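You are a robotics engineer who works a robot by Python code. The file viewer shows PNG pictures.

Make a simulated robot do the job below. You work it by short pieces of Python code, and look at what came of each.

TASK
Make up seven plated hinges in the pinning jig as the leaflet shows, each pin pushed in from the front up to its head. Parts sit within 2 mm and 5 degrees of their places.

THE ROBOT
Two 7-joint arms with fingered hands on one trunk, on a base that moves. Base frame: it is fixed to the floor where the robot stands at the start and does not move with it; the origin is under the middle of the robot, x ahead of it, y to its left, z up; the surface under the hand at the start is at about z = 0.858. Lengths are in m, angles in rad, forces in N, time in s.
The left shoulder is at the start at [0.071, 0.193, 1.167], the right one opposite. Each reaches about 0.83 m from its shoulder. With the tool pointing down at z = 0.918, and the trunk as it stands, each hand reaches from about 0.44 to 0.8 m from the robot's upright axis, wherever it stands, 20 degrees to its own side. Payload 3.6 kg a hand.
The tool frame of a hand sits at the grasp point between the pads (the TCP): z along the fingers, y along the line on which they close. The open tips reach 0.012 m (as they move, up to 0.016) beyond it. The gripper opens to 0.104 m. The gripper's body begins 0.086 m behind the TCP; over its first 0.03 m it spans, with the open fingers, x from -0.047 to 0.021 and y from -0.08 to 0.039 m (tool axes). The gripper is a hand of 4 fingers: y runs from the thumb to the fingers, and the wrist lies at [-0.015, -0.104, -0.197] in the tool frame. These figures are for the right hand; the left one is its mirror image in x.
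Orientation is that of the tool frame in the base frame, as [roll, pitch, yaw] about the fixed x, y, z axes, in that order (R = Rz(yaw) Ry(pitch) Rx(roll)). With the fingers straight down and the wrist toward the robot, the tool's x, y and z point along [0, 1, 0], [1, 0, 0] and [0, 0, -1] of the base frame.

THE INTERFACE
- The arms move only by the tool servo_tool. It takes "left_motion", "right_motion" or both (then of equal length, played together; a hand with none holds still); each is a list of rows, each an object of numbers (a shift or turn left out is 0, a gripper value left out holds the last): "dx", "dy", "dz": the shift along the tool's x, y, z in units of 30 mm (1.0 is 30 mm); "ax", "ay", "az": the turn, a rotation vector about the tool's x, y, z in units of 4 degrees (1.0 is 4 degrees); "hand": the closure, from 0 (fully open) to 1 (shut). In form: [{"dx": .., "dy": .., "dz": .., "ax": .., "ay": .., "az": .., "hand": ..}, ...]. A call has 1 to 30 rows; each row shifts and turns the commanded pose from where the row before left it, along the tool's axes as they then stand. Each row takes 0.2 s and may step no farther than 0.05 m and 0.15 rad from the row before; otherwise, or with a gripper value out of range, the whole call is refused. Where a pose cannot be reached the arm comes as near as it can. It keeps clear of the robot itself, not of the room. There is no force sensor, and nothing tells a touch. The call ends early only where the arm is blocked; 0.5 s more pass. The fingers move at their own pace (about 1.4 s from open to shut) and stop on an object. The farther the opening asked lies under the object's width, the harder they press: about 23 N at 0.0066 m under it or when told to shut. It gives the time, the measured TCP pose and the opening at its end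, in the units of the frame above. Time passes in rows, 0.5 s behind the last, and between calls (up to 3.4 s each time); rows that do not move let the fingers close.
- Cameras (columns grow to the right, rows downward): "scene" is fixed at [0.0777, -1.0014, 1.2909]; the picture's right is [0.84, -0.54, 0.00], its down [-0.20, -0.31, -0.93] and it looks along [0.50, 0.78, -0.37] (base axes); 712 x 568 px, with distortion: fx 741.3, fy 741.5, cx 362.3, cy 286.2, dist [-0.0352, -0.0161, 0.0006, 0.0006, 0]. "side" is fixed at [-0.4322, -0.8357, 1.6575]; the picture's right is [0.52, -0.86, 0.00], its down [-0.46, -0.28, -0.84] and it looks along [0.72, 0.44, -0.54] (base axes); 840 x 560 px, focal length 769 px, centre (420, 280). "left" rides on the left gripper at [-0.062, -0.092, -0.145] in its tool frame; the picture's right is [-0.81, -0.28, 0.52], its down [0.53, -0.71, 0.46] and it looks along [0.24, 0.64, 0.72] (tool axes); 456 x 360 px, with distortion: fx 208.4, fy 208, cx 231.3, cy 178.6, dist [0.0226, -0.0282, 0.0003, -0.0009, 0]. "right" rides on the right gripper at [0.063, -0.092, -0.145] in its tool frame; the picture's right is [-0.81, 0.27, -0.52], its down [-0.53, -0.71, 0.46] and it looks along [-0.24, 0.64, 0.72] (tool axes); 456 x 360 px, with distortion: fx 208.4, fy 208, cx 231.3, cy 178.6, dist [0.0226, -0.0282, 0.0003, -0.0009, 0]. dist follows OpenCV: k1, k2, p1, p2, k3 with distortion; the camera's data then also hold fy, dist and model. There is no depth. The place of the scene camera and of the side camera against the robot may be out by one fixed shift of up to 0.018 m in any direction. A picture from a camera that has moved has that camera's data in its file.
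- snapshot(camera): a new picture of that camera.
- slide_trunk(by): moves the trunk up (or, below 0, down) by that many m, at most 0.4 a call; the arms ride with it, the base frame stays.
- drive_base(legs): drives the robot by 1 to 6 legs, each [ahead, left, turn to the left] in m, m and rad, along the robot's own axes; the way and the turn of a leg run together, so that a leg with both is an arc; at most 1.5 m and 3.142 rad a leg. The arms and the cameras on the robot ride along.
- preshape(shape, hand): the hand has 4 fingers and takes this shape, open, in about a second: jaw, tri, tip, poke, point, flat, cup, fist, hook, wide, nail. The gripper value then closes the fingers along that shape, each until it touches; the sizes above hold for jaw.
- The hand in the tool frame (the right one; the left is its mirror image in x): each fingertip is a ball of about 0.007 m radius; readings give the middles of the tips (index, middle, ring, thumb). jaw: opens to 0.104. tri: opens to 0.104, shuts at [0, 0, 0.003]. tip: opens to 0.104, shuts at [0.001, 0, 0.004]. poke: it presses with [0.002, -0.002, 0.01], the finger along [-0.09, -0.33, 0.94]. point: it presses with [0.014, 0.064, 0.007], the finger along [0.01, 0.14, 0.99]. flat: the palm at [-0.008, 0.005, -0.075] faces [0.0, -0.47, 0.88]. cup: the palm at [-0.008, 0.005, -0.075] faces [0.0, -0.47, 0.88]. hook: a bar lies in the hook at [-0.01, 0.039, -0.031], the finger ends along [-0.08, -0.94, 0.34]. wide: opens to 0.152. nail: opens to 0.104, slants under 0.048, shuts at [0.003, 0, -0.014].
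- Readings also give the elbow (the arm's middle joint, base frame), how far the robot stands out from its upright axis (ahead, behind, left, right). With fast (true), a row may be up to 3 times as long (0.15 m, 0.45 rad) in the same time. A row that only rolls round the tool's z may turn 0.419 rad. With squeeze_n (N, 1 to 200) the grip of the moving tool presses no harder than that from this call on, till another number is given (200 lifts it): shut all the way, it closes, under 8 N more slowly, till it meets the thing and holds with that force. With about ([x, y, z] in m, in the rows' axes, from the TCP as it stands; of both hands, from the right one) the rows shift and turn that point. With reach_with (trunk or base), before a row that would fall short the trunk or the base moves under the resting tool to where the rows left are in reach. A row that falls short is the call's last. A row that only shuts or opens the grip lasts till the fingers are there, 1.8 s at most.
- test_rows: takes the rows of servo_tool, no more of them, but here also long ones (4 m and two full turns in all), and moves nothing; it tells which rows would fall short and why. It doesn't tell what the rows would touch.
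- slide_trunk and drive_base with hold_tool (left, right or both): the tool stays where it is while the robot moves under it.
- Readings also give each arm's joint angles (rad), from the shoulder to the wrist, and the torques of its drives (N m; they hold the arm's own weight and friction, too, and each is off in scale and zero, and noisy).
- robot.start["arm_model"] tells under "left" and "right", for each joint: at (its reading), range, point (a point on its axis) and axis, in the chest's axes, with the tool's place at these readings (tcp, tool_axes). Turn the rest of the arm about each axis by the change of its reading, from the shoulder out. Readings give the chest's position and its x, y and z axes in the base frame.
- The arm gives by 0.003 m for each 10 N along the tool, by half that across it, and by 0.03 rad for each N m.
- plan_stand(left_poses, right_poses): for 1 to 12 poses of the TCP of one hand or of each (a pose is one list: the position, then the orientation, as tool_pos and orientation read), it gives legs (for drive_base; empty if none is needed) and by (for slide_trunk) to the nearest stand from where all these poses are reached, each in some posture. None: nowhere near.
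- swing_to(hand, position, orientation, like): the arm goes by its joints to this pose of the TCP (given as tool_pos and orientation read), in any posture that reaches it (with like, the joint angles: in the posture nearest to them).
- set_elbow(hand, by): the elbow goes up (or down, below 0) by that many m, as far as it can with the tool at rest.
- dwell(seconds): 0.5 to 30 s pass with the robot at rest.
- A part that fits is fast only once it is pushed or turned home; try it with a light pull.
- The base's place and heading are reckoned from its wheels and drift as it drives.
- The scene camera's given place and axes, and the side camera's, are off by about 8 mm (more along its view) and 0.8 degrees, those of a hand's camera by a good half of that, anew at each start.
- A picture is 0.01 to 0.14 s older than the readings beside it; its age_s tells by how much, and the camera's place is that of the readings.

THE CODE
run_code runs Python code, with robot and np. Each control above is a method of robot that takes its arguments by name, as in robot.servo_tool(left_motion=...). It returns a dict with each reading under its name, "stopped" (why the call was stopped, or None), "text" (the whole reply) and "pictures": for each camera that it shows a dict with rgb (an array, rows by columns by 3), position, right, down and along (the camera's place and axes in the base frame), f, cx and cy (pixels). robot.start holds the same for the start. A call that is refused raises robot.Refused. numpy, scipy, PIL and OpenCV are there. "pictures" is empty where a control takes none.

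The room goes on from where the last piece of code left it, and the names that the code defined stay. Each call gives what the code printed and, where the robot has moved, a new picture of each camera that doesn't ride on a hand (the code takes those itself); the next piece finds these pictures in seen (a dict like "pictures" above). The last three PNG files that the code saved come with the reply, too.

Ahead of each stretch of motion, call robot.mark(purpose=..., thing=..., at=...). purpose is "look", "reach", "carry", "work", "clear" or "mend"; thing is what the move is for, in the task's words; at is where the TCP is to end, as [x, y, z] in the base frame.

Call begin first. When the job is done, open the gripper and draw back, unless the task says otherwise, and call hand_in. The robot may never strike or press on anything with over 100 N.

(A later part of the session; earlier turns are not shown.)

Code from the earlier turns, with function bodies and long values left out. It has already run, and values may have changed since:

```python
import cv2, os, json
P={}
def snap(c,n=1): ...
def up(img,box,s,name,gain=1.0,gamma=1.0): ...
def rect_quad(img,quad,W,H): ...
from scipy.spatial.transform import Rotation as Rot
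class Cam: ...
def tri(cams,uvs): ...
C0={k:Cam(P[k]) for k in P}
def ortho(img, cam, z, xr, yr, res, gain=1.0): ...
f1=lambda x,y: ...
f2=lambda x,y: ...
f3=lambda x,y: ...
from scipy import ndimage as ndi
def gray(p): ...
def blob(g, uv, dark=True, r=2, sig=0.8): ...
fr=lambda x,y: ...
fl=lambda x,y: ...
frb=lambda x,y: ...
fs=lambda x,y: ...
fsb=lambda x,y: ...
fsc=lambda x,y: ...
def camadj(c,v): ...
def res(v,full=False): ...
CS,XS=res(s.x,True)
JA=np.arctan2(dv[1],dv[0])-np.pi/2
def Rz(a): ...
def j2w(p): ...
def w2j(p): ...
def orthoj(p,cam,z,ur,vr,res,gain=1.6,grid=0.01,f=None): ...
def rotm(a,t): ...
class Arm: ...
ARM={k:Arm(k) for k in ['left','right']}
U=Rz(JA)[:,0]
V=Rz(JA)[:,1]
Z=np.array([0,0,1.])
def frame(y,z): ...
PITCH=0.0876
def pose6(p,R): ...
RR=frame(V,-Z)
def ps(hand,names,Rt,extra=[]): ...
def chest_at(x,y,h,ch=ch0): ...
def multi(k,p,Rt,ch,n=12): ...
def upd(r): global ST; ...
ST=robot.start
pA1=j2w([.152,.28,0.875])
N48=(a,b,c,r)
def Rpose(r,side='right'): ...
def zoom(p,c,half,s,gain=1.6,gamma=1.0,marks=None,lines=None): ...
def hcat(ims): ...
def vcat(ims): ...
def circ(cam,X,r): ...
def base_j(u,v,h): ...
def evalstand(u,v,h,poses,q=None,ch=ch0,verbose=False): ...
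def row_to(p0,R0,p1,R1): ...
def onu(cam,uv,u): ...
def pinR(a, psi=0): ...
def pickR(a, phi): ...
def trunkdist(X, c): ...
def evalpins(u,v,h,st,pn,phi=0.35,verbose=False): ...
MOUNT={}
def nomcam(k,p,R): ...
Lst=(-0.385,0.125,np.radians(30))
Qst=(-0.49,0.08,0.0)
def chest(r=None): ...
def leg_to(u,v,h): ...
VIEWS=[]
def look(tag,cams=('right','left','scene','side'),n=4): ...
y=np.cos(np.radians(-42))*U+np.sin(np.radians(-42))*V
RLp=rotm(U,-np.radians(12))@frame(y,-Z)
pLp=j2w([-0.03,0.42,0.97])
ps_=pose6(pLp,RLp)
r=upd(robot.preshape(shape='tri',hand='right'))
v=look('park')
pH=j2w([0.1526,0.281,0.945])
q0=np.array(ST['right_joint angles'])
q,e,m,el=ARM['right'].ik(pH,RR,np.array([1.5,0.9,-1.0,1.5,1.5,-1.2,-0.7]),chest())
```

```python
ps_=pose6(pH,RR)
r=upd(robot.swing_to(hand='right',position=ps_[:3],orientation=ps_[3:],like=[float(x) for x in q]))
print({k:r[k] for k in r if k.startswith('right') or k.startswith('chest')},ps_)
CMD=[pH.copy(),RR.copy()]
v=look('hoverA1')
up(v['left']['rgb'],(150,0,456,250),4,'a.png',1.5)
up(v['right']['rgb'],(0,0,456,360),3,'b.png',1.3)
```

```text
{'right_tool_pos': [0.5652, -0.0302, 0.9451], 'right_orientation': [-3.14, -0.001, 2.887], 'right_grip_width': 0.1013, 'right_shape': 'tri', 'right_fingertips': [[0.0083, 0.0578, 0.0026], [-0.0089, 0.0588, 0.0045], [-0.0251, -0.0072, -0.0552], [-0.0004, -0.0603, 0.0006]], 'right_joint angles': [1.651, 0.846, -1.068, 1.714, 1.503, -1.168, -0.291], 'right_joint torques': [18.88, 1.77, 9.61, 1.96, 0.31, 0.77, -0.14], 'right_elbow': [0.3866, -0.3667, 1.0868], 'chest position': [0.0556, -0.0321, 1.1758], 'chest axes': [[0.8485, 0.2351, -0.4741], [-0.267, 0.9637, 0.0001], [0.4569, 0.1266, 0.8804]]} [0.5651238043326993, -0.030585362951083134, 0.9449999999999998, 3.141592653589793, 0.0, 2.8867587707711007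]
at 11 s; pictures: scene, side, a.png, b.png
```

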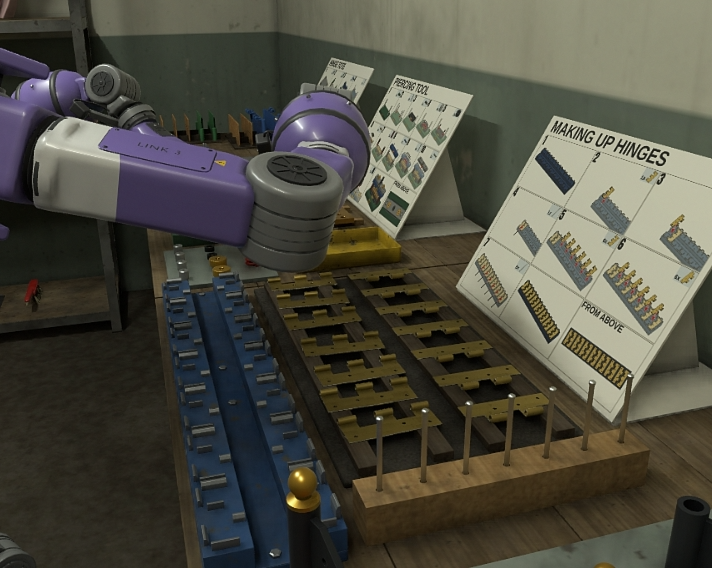

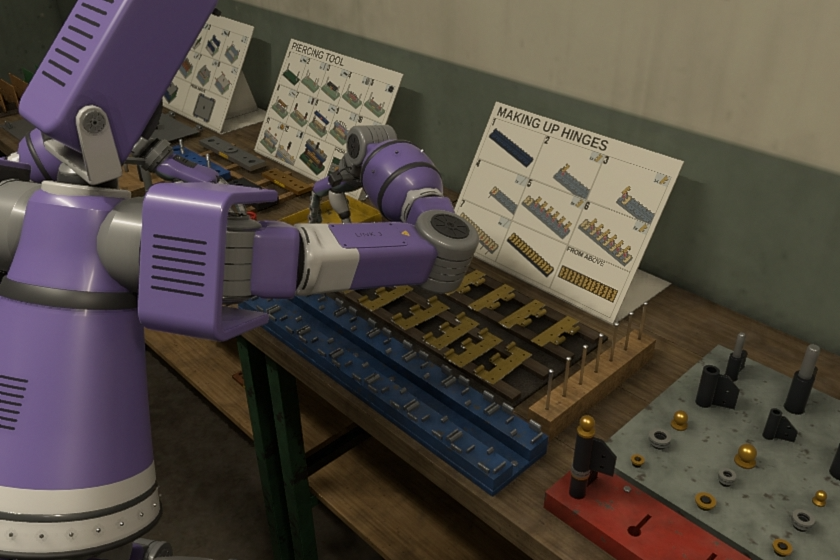

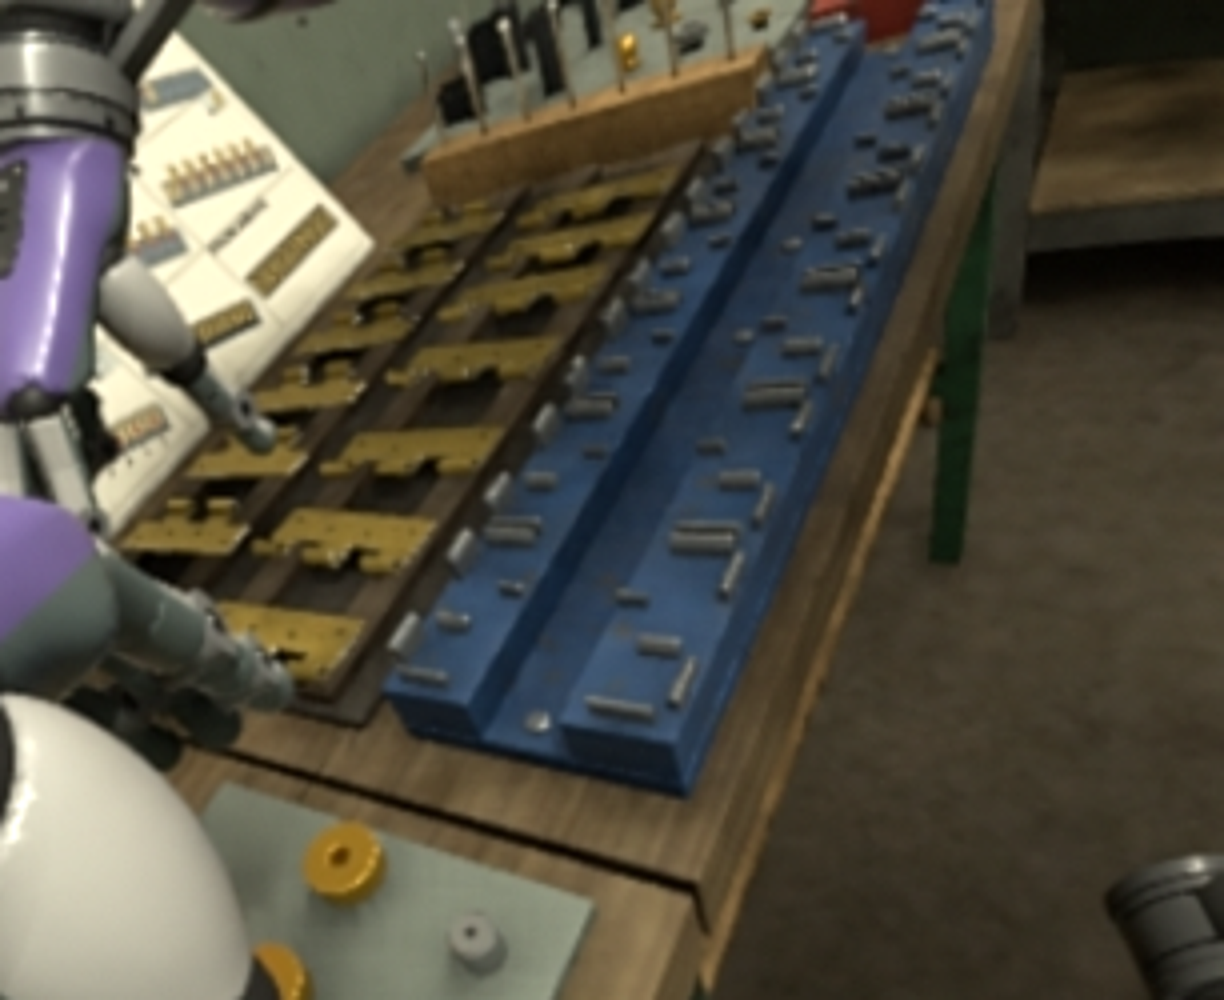

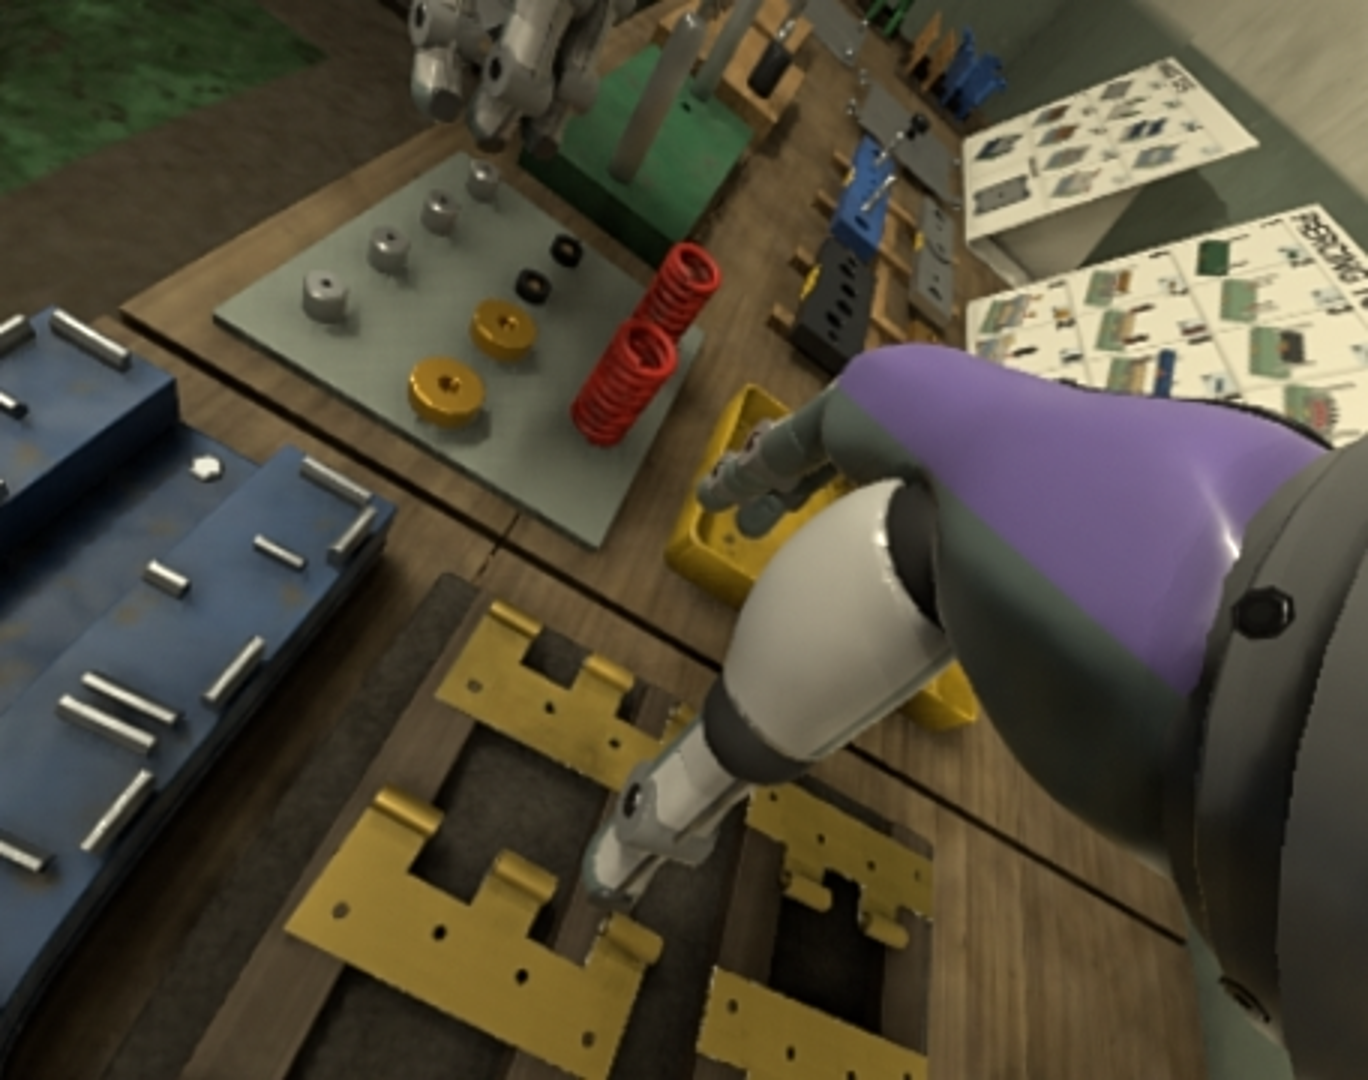

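```python
v=VIEWS[-1]; v['right']=snap('right',10)
zoom(v['right'],(160,305),(70,54),10,1.3).save('a.png')
zoom(v['right'],(68,200),(68,100),7,1.6).save('b.png')
zoom(v['right'],(270,290),(50,60),10,1.6).save('c.png')
```

```text
at 11 s; pictures: a.png, b.png, c.png
```

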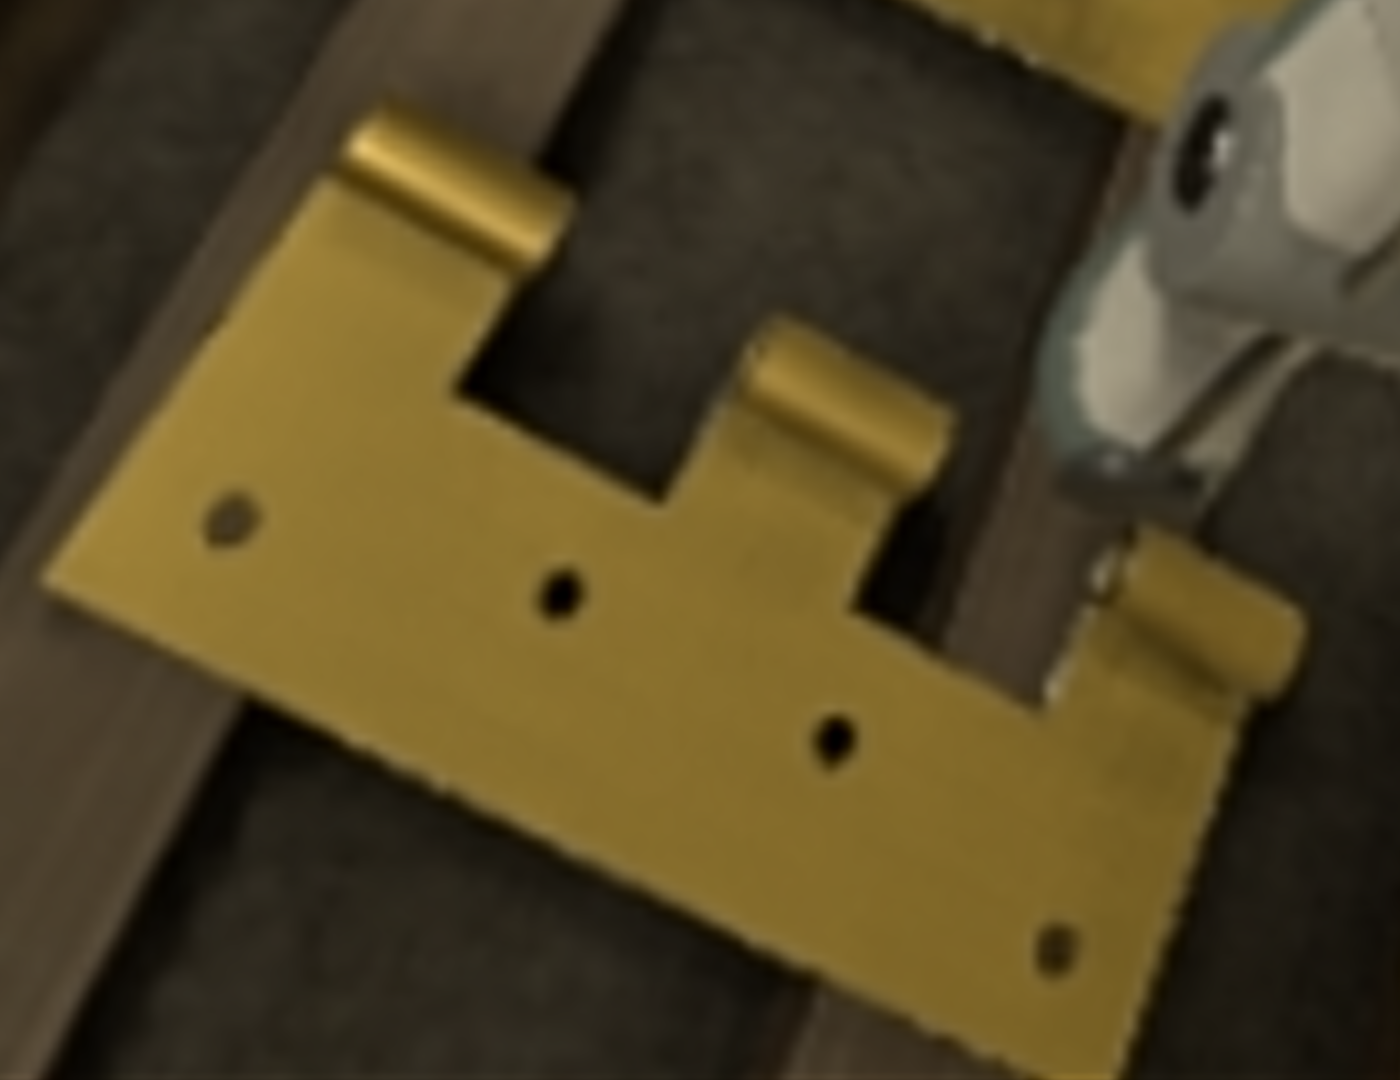

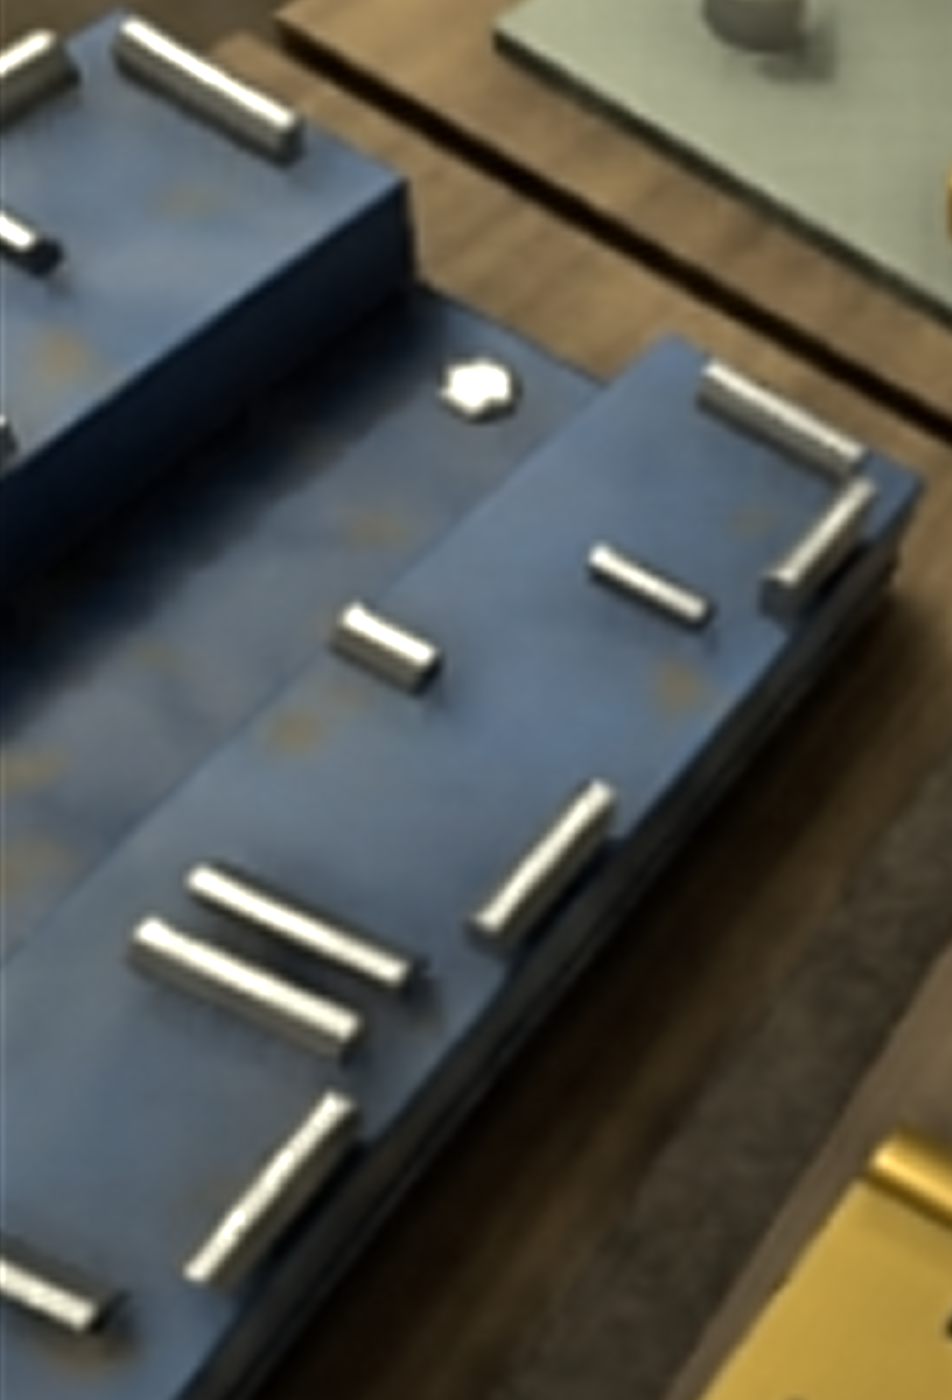

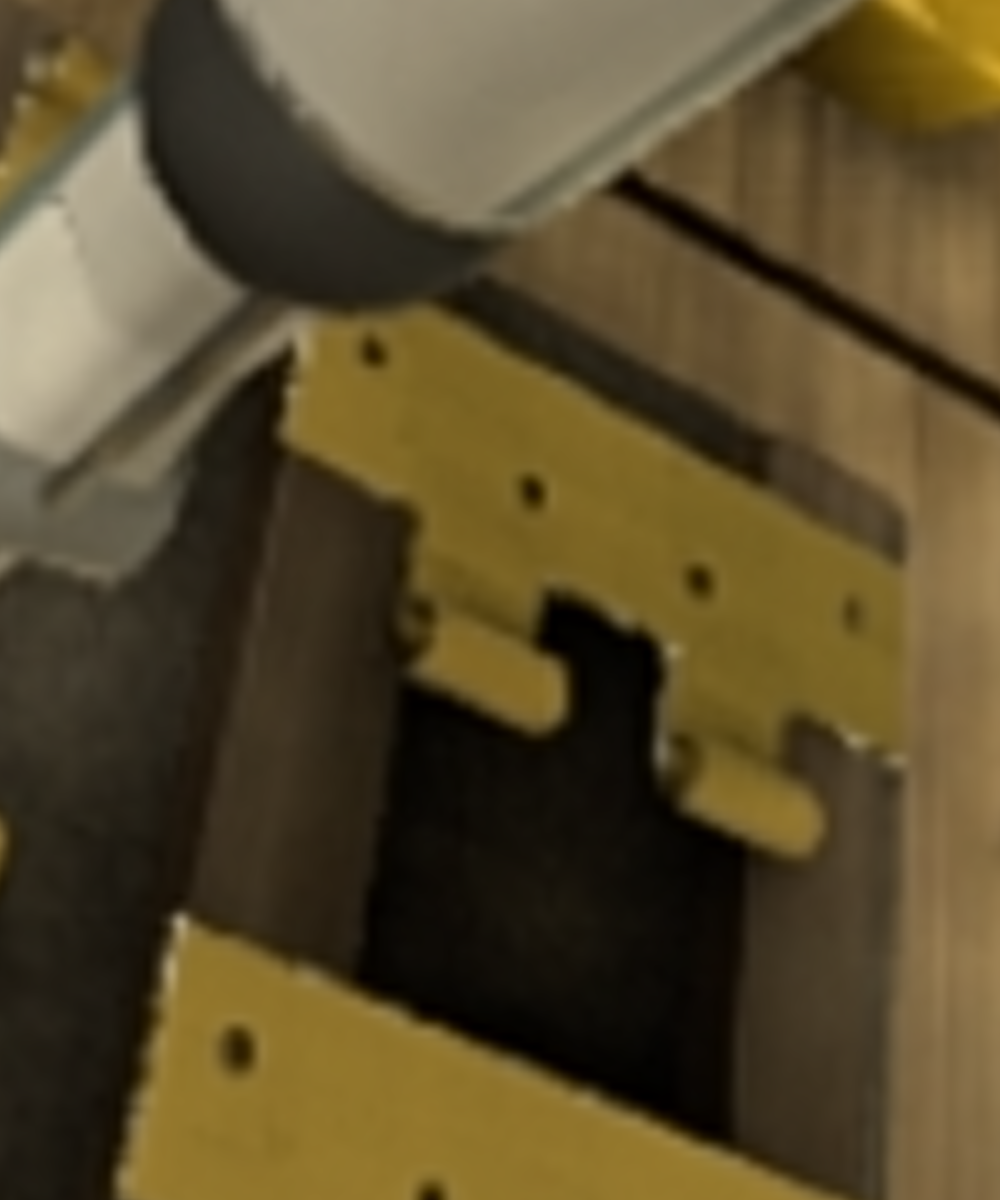

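```python
zoom(P['scene'],(225,515),(40,45),14,2.0).save('a.png')
zoom(P['scene'],(518,405),(55,30),13,1.7).save('b.png')
zoom(P['scene'],(402,452),(35,48),13,1.7).save('c.png')
```

```text
at 11 s; pictures: a.png, b.png, c.png
```

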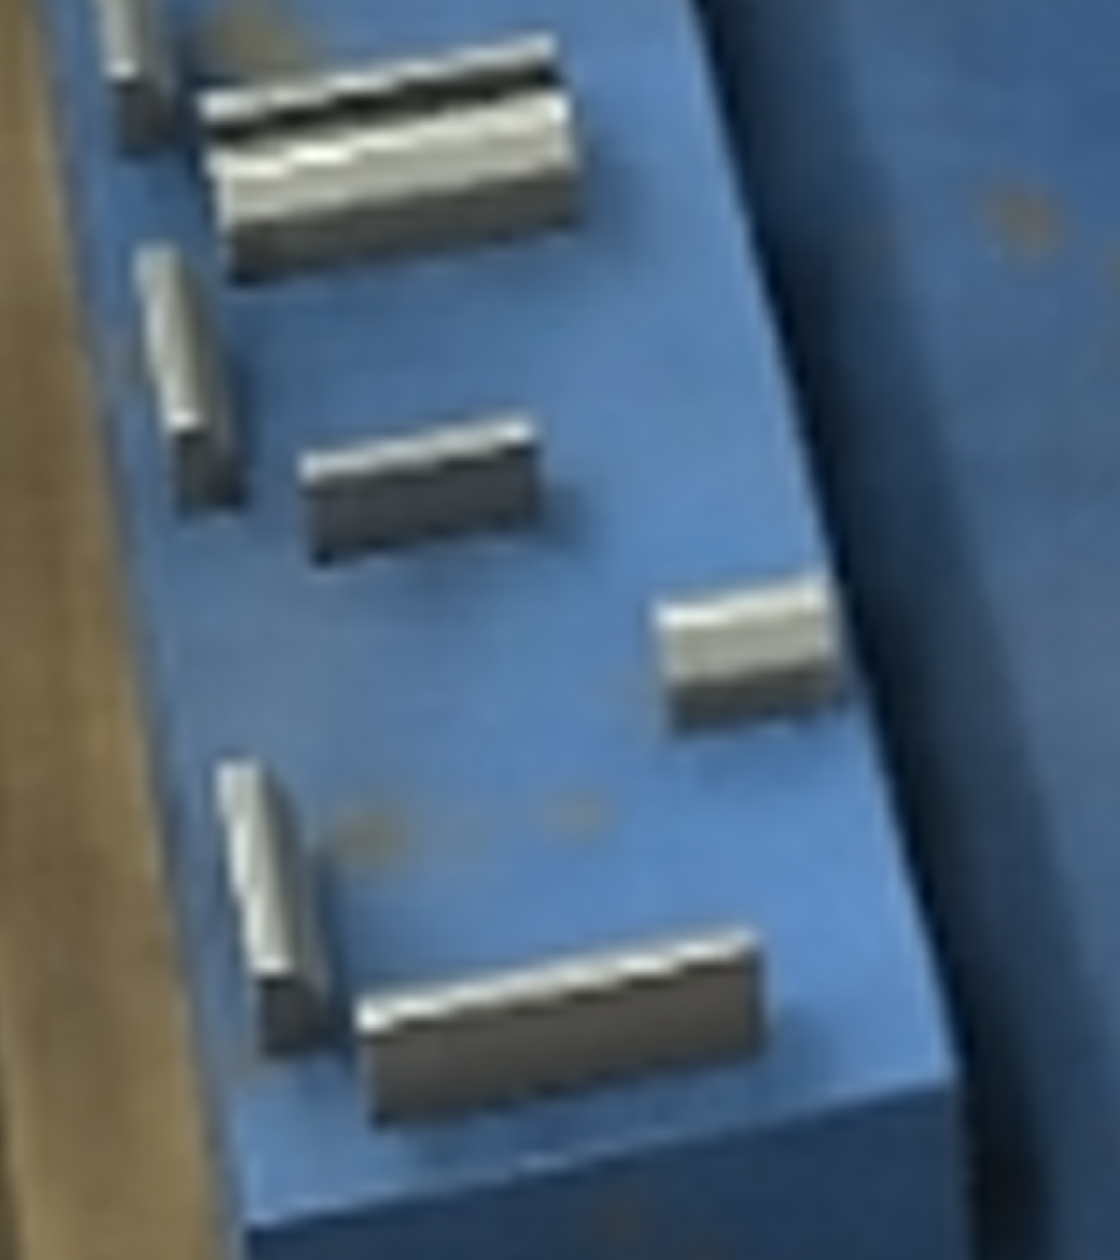

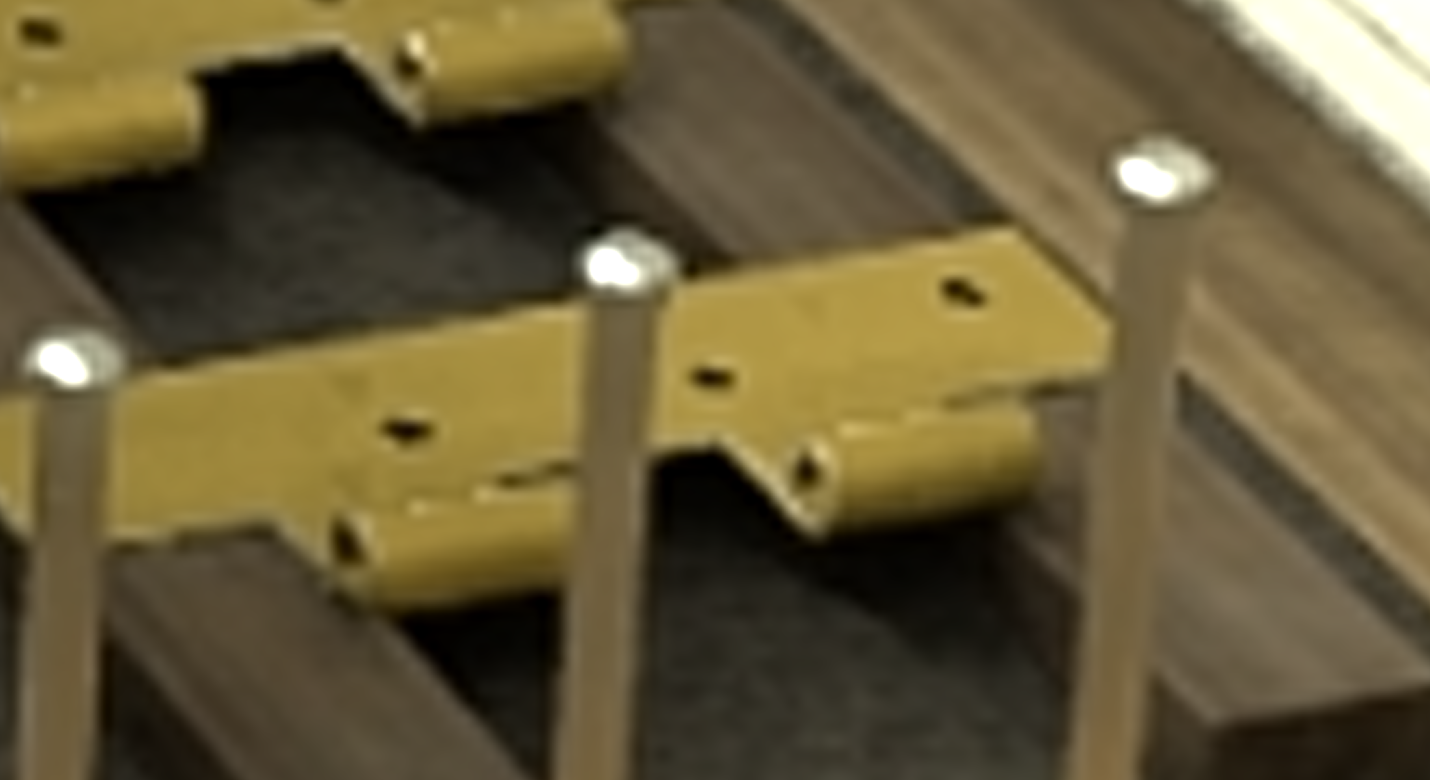

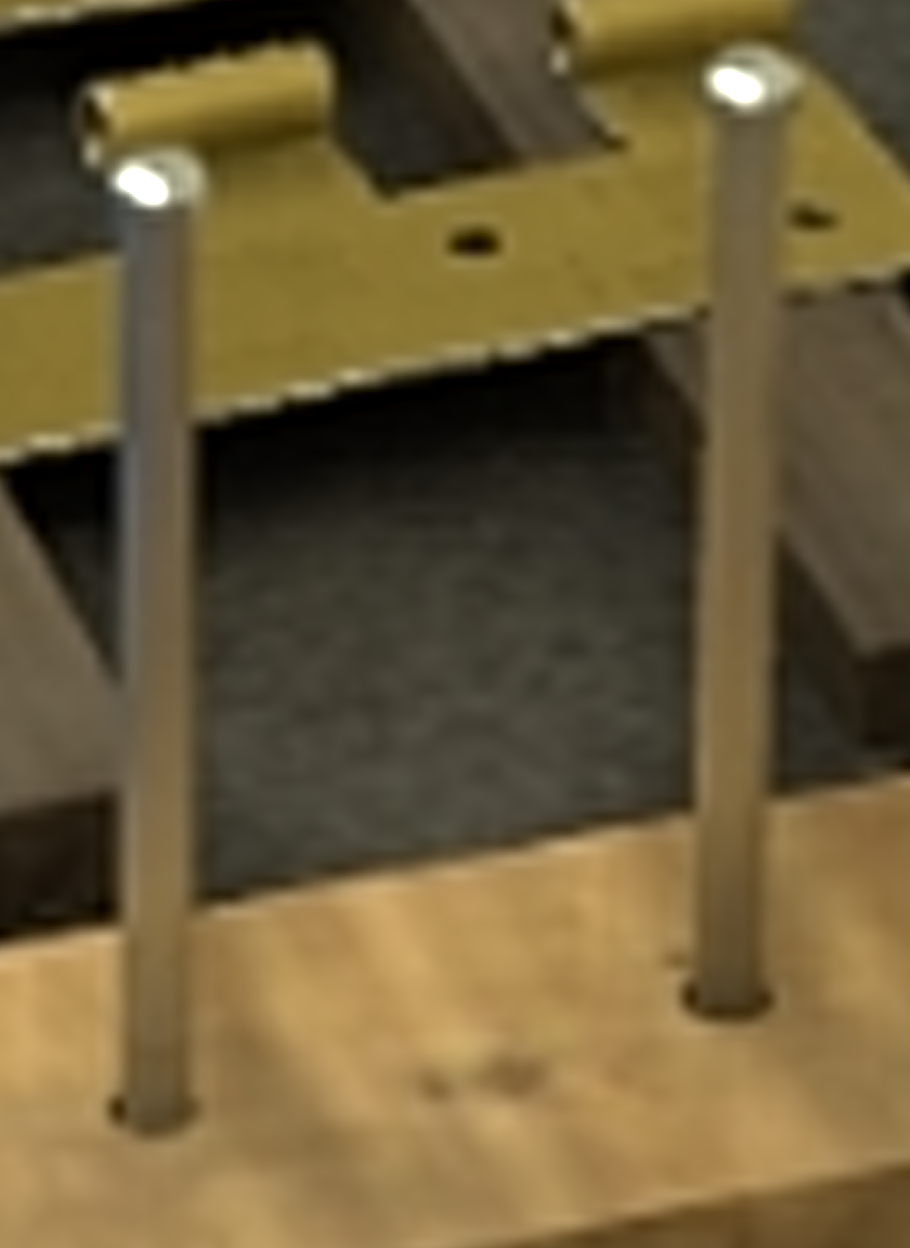

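```python
lib=r'''
# ---- model in the jig frame (u,v,z), metres
SH=dict(pitch=87.6,zr=887.0,gap=18.0,hw=57.0,hl=307.0,dep=21.0,tt=3.0,th=6.0,tb=10.0,cw=1.5,chh=3.0,vo=38.3,vi=12.7,ue=51.3,o0=27.0,o1=50.0,i0=33.0,i1=48.0,a0=18.0,a1=29.0,e0=16.5,e1=35.0,
        L=51.0,wo=38.0,wi=13.0,t=1.4,R=4.0,zk=4.0,k1=10.0,k2=10.4,k3=30.4,k4=30.8,hu0=41.0,hu1=14.0,hw0=28.0,hw1=22.3,zl=871.8)
def tabv(axis,face,sgn,lo,hi,h,s):
    # pocket face at 'face', body extends to face+sgn*tt
    prof=np.array([[0,0],[0,h-s['chh']],[s['cw'],h],[s['tt'],h],[s['tt'],0]])
    a=face+sgn*prof[:,0]; z=s['zr']+prof[:,1]
    A=np.r_[a,a]; B=np.r_[np.full(5,lo),np.full(5,hi)]; Zz=np.r_[z,z]
    return np.c_[B,A,Zz] if axis=='v' else np.c_[A,B,Zz]
def jig_tabs(s):
    T=[]
    for su in (-1,1):
        for sv in (-1,1):
            T.append(tabv('v',sv*s['vo'],sv,su*s['o0'],su*s['o1'],s['th'],s))
            T.append(tabv('u',su*s['ue'],su,sv*s['e0'],sv*s['e1'],s['th'] if su<0 else s['tb'],s))
        T.append(tabv('v',s['vi'],-1,su*s['i0'],su*s['i1'],s['th'],s))
        T.append(tabv('v',-s['vi'],1,su*s['a0'],su*s['a1'],s['th'],s))
    T=np.array(T)
    return (T[None]+np.array([[0,(3-k)*s['pitch'],0] for k in range(7)])[:,None,None,:]).reshape(-1,10,3)/1000
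def jig_lines(s):
    z=s['zr']; g=s['gap']; h=s['hw']; l=s['hl']
    return np.array([[[-h,-l,z],[-h,l,z]],[[-g,-l,z],[-g,l,z]],[[g,-l,z],[g,l,z]],[[h,-l,z],[h,l,z]],
      [[-h,l,z],[-g,l,z]],[[g,l,z],[h,l,z]],[[-h,-l,z],[-g,-l,z]],[[g,-l,z],[h,-l,z]]])/1000
NK=20
def box(u0,u1,w0,w1,z0,z1): return np.array([[u,w,z] for u in (u0,u1) for w in (w0,w1) for z in (z0,z1)],float)
def leaf_parts(kind,s):
    sg=-1 if kind=='A' else 1
    ks=[(-s['L'],-s['k4']),(-s['k1'],s['k1']),(s['k4'],s['L'])] if kind=='A' else [(-s['k3'],-s['k2']),(s['k2'],s['k3'])]
    Pp=[box(-s['L'],s['L'],s['wi'],s['wo'],0,s['t'])]
    an=np.arange(NK)*2*np.pi/NK; Rr=s['R']*1.005
    for a,b in ks:
        Pp.append(box(a,b,0,s['wi']+3,0,s['t']))
        ring=np.c_[Rr*np.cos(an),s['zk']+Rr*np.sin(an)]
        Pp.append(np.r_[np.c_[np.full(NK,a),ring],np.c_[np.full(NK,b),ring]])
    H=np.array([[-s['hu0'],s['hw0'],s['t']/2],[-s['hu1'],s['hw1'],s['t']/2],[s['hu1'],s['hw1'],s['t']/2],[s['hu0'],s['hw0'],s['t']/2]])
    f=np.array([1,sg,1])/1000
    return [p*f for p in Pp],H*f
def leaf_verts(kind,s):
    Pp,H=leaf_parts(kind,s); return np.vstack(Pp+[H])
def leaf_index(kind):
    Pp,H=leaf_parts(kind,SH); o=np.cumsum([0]+[len(p) for p in Pp]); return [np.arange(o[i],o[i+1]) for i in range(len(Pp))],np.arange(o[-1],o[-1]+4)
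LIDX={k:leaf_index(k) for k in 'AB'}
def chan(p,name):
    key='ch_'+name
    if key not in p:
        a=p['flt'] if 'flt' in p else p['rgb'].astype(np.float32)
        R_,G_,B_=a[...,0],a[...,1],a[...,2]
        p[key]={'Y':0.5*R_+0.5*G_-B_,'B':B_-R_,'I':(R_+G_+B_)/3}[name].astype(np.float32)
    return p[key]
def samp(img,uv): return ndi.map_coordinates(img,[uv[...,1],uv[...,0]],order=1,mode='nearest')
def samp3(img,uv): return ndi.map_coordinates(img,[uv[...,1],uv[...,0]],order=3,mode='nearest')
def inhull(H,q,m=0.0):
    e=np.roll(H,-1,0)-H; n=np.c_[e[:,1],-e[:,0]]; n/=np.linalg.norm(n,axis=1)[:,None]+1e-12
    if np.mean(np.sum(n*(H-H.mean(0)),1))<0: n=-n
    return (q@n.T-np.sum(n*H,1)).max(1)<m
def hull_samples(uv,idx,step=1.3,skip=1.0):
    h=cv2.convexHull(uv[idx].astype(np.float32),returnPoints=False).ravel(); h=idx[h]; c=uv[h].mean(0); out=[]
    for i,j in zip(h,np.roll(h,-1)):
        e=uv[j]-uv[i]; l=np.linalg.norm(e)
        if l<2*skip+0.3: continue
        n=np.array([e[1],-e[0]])/l
        if n@(uv[i]-c)<0: n=-n
        m=int((l-2*skip)/step)+1
        for lam in (np.arange(m)-(m-1)/2)*step/l+0.5: out.append((i,j,lam,n[0],n[1]))
    return np.array(out).reshape(-1,5),uv[h]
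def edge_search(img,q,n,rng,sign):
    ts=np.arange(-rng-1,rng+1.001,0.25)
    pr=samp3(img,q[:,None,:]+ts[None,:,None]*n[:,None,:])
    g=(pr[:,4:]-pr[:,:-4]); tg=ts[2:-2]
    g=g*sign if sign else np.abs(g)
    k=np.argmax(g*np.exp(-tg**2/(2*(1.2*rng)**2)),1)
    ar=np.arange(len(q))
    for _ in range(3):
        k=np.clip(k,1,len(tg)-2); k=k+(g[ar,k+1]>g[ar,k]).astype(int)-(g[ar,k-1]>g[ar,k]).astype(int)
    ok=(k>0)&(k<len(tg)-1); k=np.clip(k,1,len(tg)-2)
    a,b,c=g[ar,k-1],g[ar,k],g[ar,k+1]; d=a-2*b+c
    t=tg[k]+0.25*np.clip(0.5*(a-c)/np.where(d<-1e-9,d,-1e-9),-1,1)
    return t,b,ok
def infov(cam,X,shape,m=4):
    q=(X-cam.C)@cam.R.T; uv=cam.proj(X)
    return (q[...,2]>0.03)&(np.hypot(q[...,0],q[...,1])<1.55*q[...,2])&(uv[...,0]>m)&(uv[...,1]>m)&(uv[...,0]<shape[1]-m)&(uv[...,1]<shape[0]-m)
def rgbat(p,q):
    a=p['flt'] if 'flt' in p else p['rgb'].astype(np.float32)
    return np.stack([samp(a[...,i],q) for i in range(3)],-1)
def isyellow(c): return ((c[...,0]+c[...,1])/2-c[...,2]>0.42*(c[...,0]+c[...,1])/2)&(c[...,0]>45)
def isblue(c): return (c[...,2]-c[...,0]>0.2*c[...,2])&(c[...,2]>28)
# observations: rows (i,j,lam,nx,ny,mx,my,weight)
def obs_leaf(p,cam,kind,Vx,rng=2.0,others=(),holes=True):
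    uv=cam.proj(Vx); shp=p['rgb'].shape; parts,hi=LIDX[kind]; E=np.zeros((0,8))
    if infov(cam,Vx,shp,-60).mean()<0.95 or not infov(cam,Vx,shp).any(): return E
    S=[hull_samples(uv,ix) for ix in parts]; rows=[]
    for a,(s,h) in enumerate(S):
        if not len(s): continue
        i,j,lam,n=s[:,0].astype(int),s[:,1].astype(int),s[:,2:3],s[:,3:5]
        X=Vx[i]*(1-lam)+Vx[j]*lam; q=cam.proj(X); ok=infov(cam,X,shp)
        for b,(s2,h2) in enumerate(S):
            if b!=a: ok&=~inhull(h2,q+0.8*n,0.6)&~inhull(h2,q+2.0*n,0.0)
        for h2 in others: ok&=~inhull(h2,q+0.8*n,1.0)
        if not ok.any(): continue
        s,q,n=s[ok],q[ok],n[ok]
        t,g,ok=edge_search(chan(p,'Y'),q,n,rng,-1); m=q+t[:,None]*n
        ok&=(g>9)&isyellow(rgbat(p,m-1.6*n))&~isyellow(rgbat(p,m+2.0*n))
        rows.append(np.c_[s,m,np.full(len(s),1/0.35)][ok])
    if holes:
        g=chan(p,'I')
        for k in hi:
            if not infov(cam,Vx[k],shp,7): continue
            sc=cam.fx*0.0018/np.linalg.norm(Vx[k]-cam.C)
            if sc<0.85: continue
            key='log%d'%round(sc*4)
            m,st=blob(chan(p,'Y')+g,uv[k],r=int(np.ceil(rng)),sig=max(0.8,0.65*sc))
            ring=m+(sc*1.0+2.0)*np.array([[1,0],[0,1],[-1,0],[0,-1]])
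            if st>5 and isyellow(rgbat(p,ring)).all():
                rows.append(np.array([[k,k,0,1,0,m[0],m[1],1/0.16],[k,k,0,0,1,m[0],m[1],1/0.16]]))
    return np.vstack(rows) if rows else E
def leaf_hulls(cam,kind,Vx):
    if (((Vx-cam.C)@cam.R.T)[:,2]<0.03).any() or infov(cam,Vx,(360,456),-150).mean()<0.95 and cam.fx<300: return []
    uv=cam.proj(Vx); return [cv2.convexHull(uv[ix].astype(np.float32))[:,0,:].astype(float) for ix in LIDX[kind][0]]
def jig_verts(s): return np.vstack([jig_tabs(s).reshape(-1,3),jig_lines(s).reshape(-1,3)])
def obs_jig(p,cam,Vx,rng=2.0,others=(),maxres=0.0020):
    uv=cam.proj(Vx); shp=p['rgb'].shape; NT=84; vis=infov(cam,Vx[:840],shp).reshape(NT,10).all(1)
    HS={k:hull_samples(uv,np.arange(10*k,10*k+10),skip=0.9) for k in range(NT) if vis[k]}
    cen=Vx[:840].reshape(NT,10,3).mean(1); rows=[]; S=[]
    for k,(s,h) in HS.items():
        if not len(s) or np.linalg.norm(cen[k]-cam.C)/cam.fx>maxres: continue
        i,j,lam,n=s[:,0].astype(int),s[:,1].astype(int),s[:,2:3],s[:,3:5]
        q=cam.proj(Vx[i]*(1-lam)+Vx[j]*lam); ok=np.ones(len(s),bool)
        for k2,(s2,h2) in HS.items():
            if k2!=k and np.linalg.norm(cen[k2]-cen[k])<0.04: ok&=~inhull(h2,q+1.0*n,1.3)
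        S.append(np.c_[s,q][ok])
    if S:
        S=np.vstack(S); s=S[:,:5]; q=S[:,5:7]; n=s[:,3:5]; ok=np.ones(len(s),bool)
        for h2 in others: ok&=~inhull(h2,q+0.8*n,1.3)
        t,g,o2=edge_search(chan(p,'B'),q,n,rng,1); m=q+t[:,None]*n
        ok&=o2&(g>5)&isblue(rgbat(p,m+1.8*n))&~isblue(rgbat(p,m-1.3*n))
        rows.append(np.c_[s,m,np.full(len(s),1/0.45)][ok])
    # rail edges
    for k in range(8):
        i=840+2*k; j=i+1; lam=np.linspace(0.01,0.99,260 if k<4 else 16)[:,None]
        X=Vx[i]*(1-lam)+Vx[j]*lam; ok=infov(cam,X,shp,6)&(np.linalg.norm(X-cam.C,axis=1)/cam.fx<maxres*1.3)
        if not ok.any(): continue
        X=X[ok]; lam=lam[ok]; q=cam.proj(X); e=cam.proj(X+(Vx[j]-Vx[i])*1e-3)-q; e/=np.linalg.norm(e,axis=1)[:,None]; n=np.c_[e[:,1],-e[:,0]]
        out=np.array([[-1,0,0],[1,0,0],[-1,0,0],[1,0,0],[0,1,0],[0,1,0],[0,-1,0],[0,-1,0]][k],float)
        n*=np.sign(np.sum((cam.proj(X+out*1e-3)-q)*n,1))[:,None]
        ok=np.ones(len(q),bool)
        for k2,(s2,h2) in HS.items(): ok&=~inhull(h2,q,2.0)
        for h2 in others: ok&=~inhull(h2,q,2.0)
        t,g,o2=edge_search(chan(p,'B')+0.7*chan(p,'I'),q,n,rng,-1); m=q+t[:,None]*n
        ok&=o2&(g>7)&isblue(rgbat(p,m-1.8*n))
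        rows.append(np.c_[np.full(len(q),i),np.full(len(q),j),lam,n,m,np.full(len(q),1/0.45)][ok])
    return np.vstack(rows) if rows else np.zeros((0,8))
def eres(O,cam,Vx):
    lam=O[:,2:3]; X=Vx[O[:,0].astype(int)]*(1-lam)+Vx[O[:,1].astype(int)]*lam
    return np.sum((cam.proj(X)-O[:,5:7])*O[:,3:5],1)
def overlay(p,cam,leaves=(),jig=True,extra=()):
    Ls=[]
    for kind,Vx in leaves:
        for h in leaf_hulls(cam,kind,Vx): Ls.append((np.r_[h,h[:1]],(255,0,0)))
    if jig:
        T=jig_tabs(SH); vis=infov(cam,T.reshape(-1,3),p['rgb'].shape,-10).reshape(-1,10).all(1)
        for t in T[vis]:
            h=cv2.convexHull(cam.proj(t).astype(np.float32))[:,0,:]; Ls.append((np.r_[h,h[:1]],(0,255,0)))
        for a,b in jig_lines(SH):
            X=a+(b-a)*np.linspace(0,1,80)[:,None]; X=X[infov(cam,X,p['rgb'].shape,-10)]
            if len(X)>1: Ls.append((cam.proj(X),(0,255,255)))
    return Ls+list(extra)
def gn(f,x0,steps,iters=6,c=2.0,verbose=False):
    # robust Gauss-Newton; f returns (data residuals, prior residuals)
    x=x0.copy()
    for it in range(iters):
        d,pr=f(x); r0=np.r_[d,pr]; J=np.empty((len(r0),len(x)))
        for k in range(len(x)):
            y=x.copy(); y[k]+=steps[k]; J[:,k]=np.concatenate(f(y))-r0
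        dx=np.zeros(len(x))
        for _ in range(6):
            rr=r0+J@dx; w=np.r_[1/(1+(rr[:len(d)]/c)**2),np.ones(len(pr))]
            Hh=J.T@(J*w[:,None]); dx=-np.linalg.solve(Hh+1e-12*np.eye(len(x)),J.T@(w*r0))
        x=x+dx*steps
        if verbose: print('it',it,'rms',np.sqrt(np.mean(np.minimum(d**2,9))),len(d))
        if np.abs(dx).max()<0.3: break
    return x,np.linalg.inv(Hh+1e-12*np.eye(len(x)))*np.outer(steps,steps)
'''
open('lib1.py','w').write(lib); exec(lib)
RV=lambda v:Rot.from_rotvec(v).as_matrix()
# initial map
LEAF={}
for k in range(1,8):
    for a_ in 'AB':
        H=np.array([w2j(XS[f'{a_}{k}h{i}']) for i in range(4)]); d=H[3]-H[0]+H[2]-H[1]; an=np.arctan2(d[1],d[0])
        Hl=leaf_parts(a_,SH)[1]; o=H.mean(0)-Rz(an)@Hl.mean(0); LEAF[f'{a_}{k}']=np.array([o[0],o[1],an])
def leafV(n,pose=None,s=None):
    s=s or SH; pose=LEAF[n] if pose is None else pose
    return leaf_verts(n[0],s)@Rz(pose[2]).T+np.array([pose[0],pose[1],s['zl']/1000])
def camj(c):
    d=c.copy(); d.C=w2j(c.C); d.R=c.R@Rz(JA); return d
FIX={k:camj(CS[k]) for k in ['scene','side']}
HE={}
for k in ['left','right']:
    p,R=Rpose(robot.start,k); HE[k]=(R.T@(CS[k].C-p),CS[k].R@R)
def handcam(k,p,R,he=None):
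    he=he or HE[k]; c=C0[k].copy(); c.C=p+R@he[0]; c.R=he[1]@R.T; return c
def tool_j(st,k='right'):
    p,R=Rpose(st,k); return w2j(p),Rz(-JA)@R
v=VIEWS[-1]; c=handcam('right',*tool_j(v['st']))
zoom(v['right'],(170,230),(170,130),4,1.4,lines=overlay(v['right'],c,[(n[0],leafV(n)) for n in LEAF])).save('a.png')
zoom(P['scene'],(300,470),(140,100),5,1.5,lines=overlay(P['scene'],FIX['scene'],[(n[0],leafV(n)) for n in LEAF])).save('b.png')
print([v['tag'] for v in VIEWS])
```

```text
['start', 'nail', 'base', 'park', 'hoverA1']
at 11 s; pictures: a.png, b.png
```

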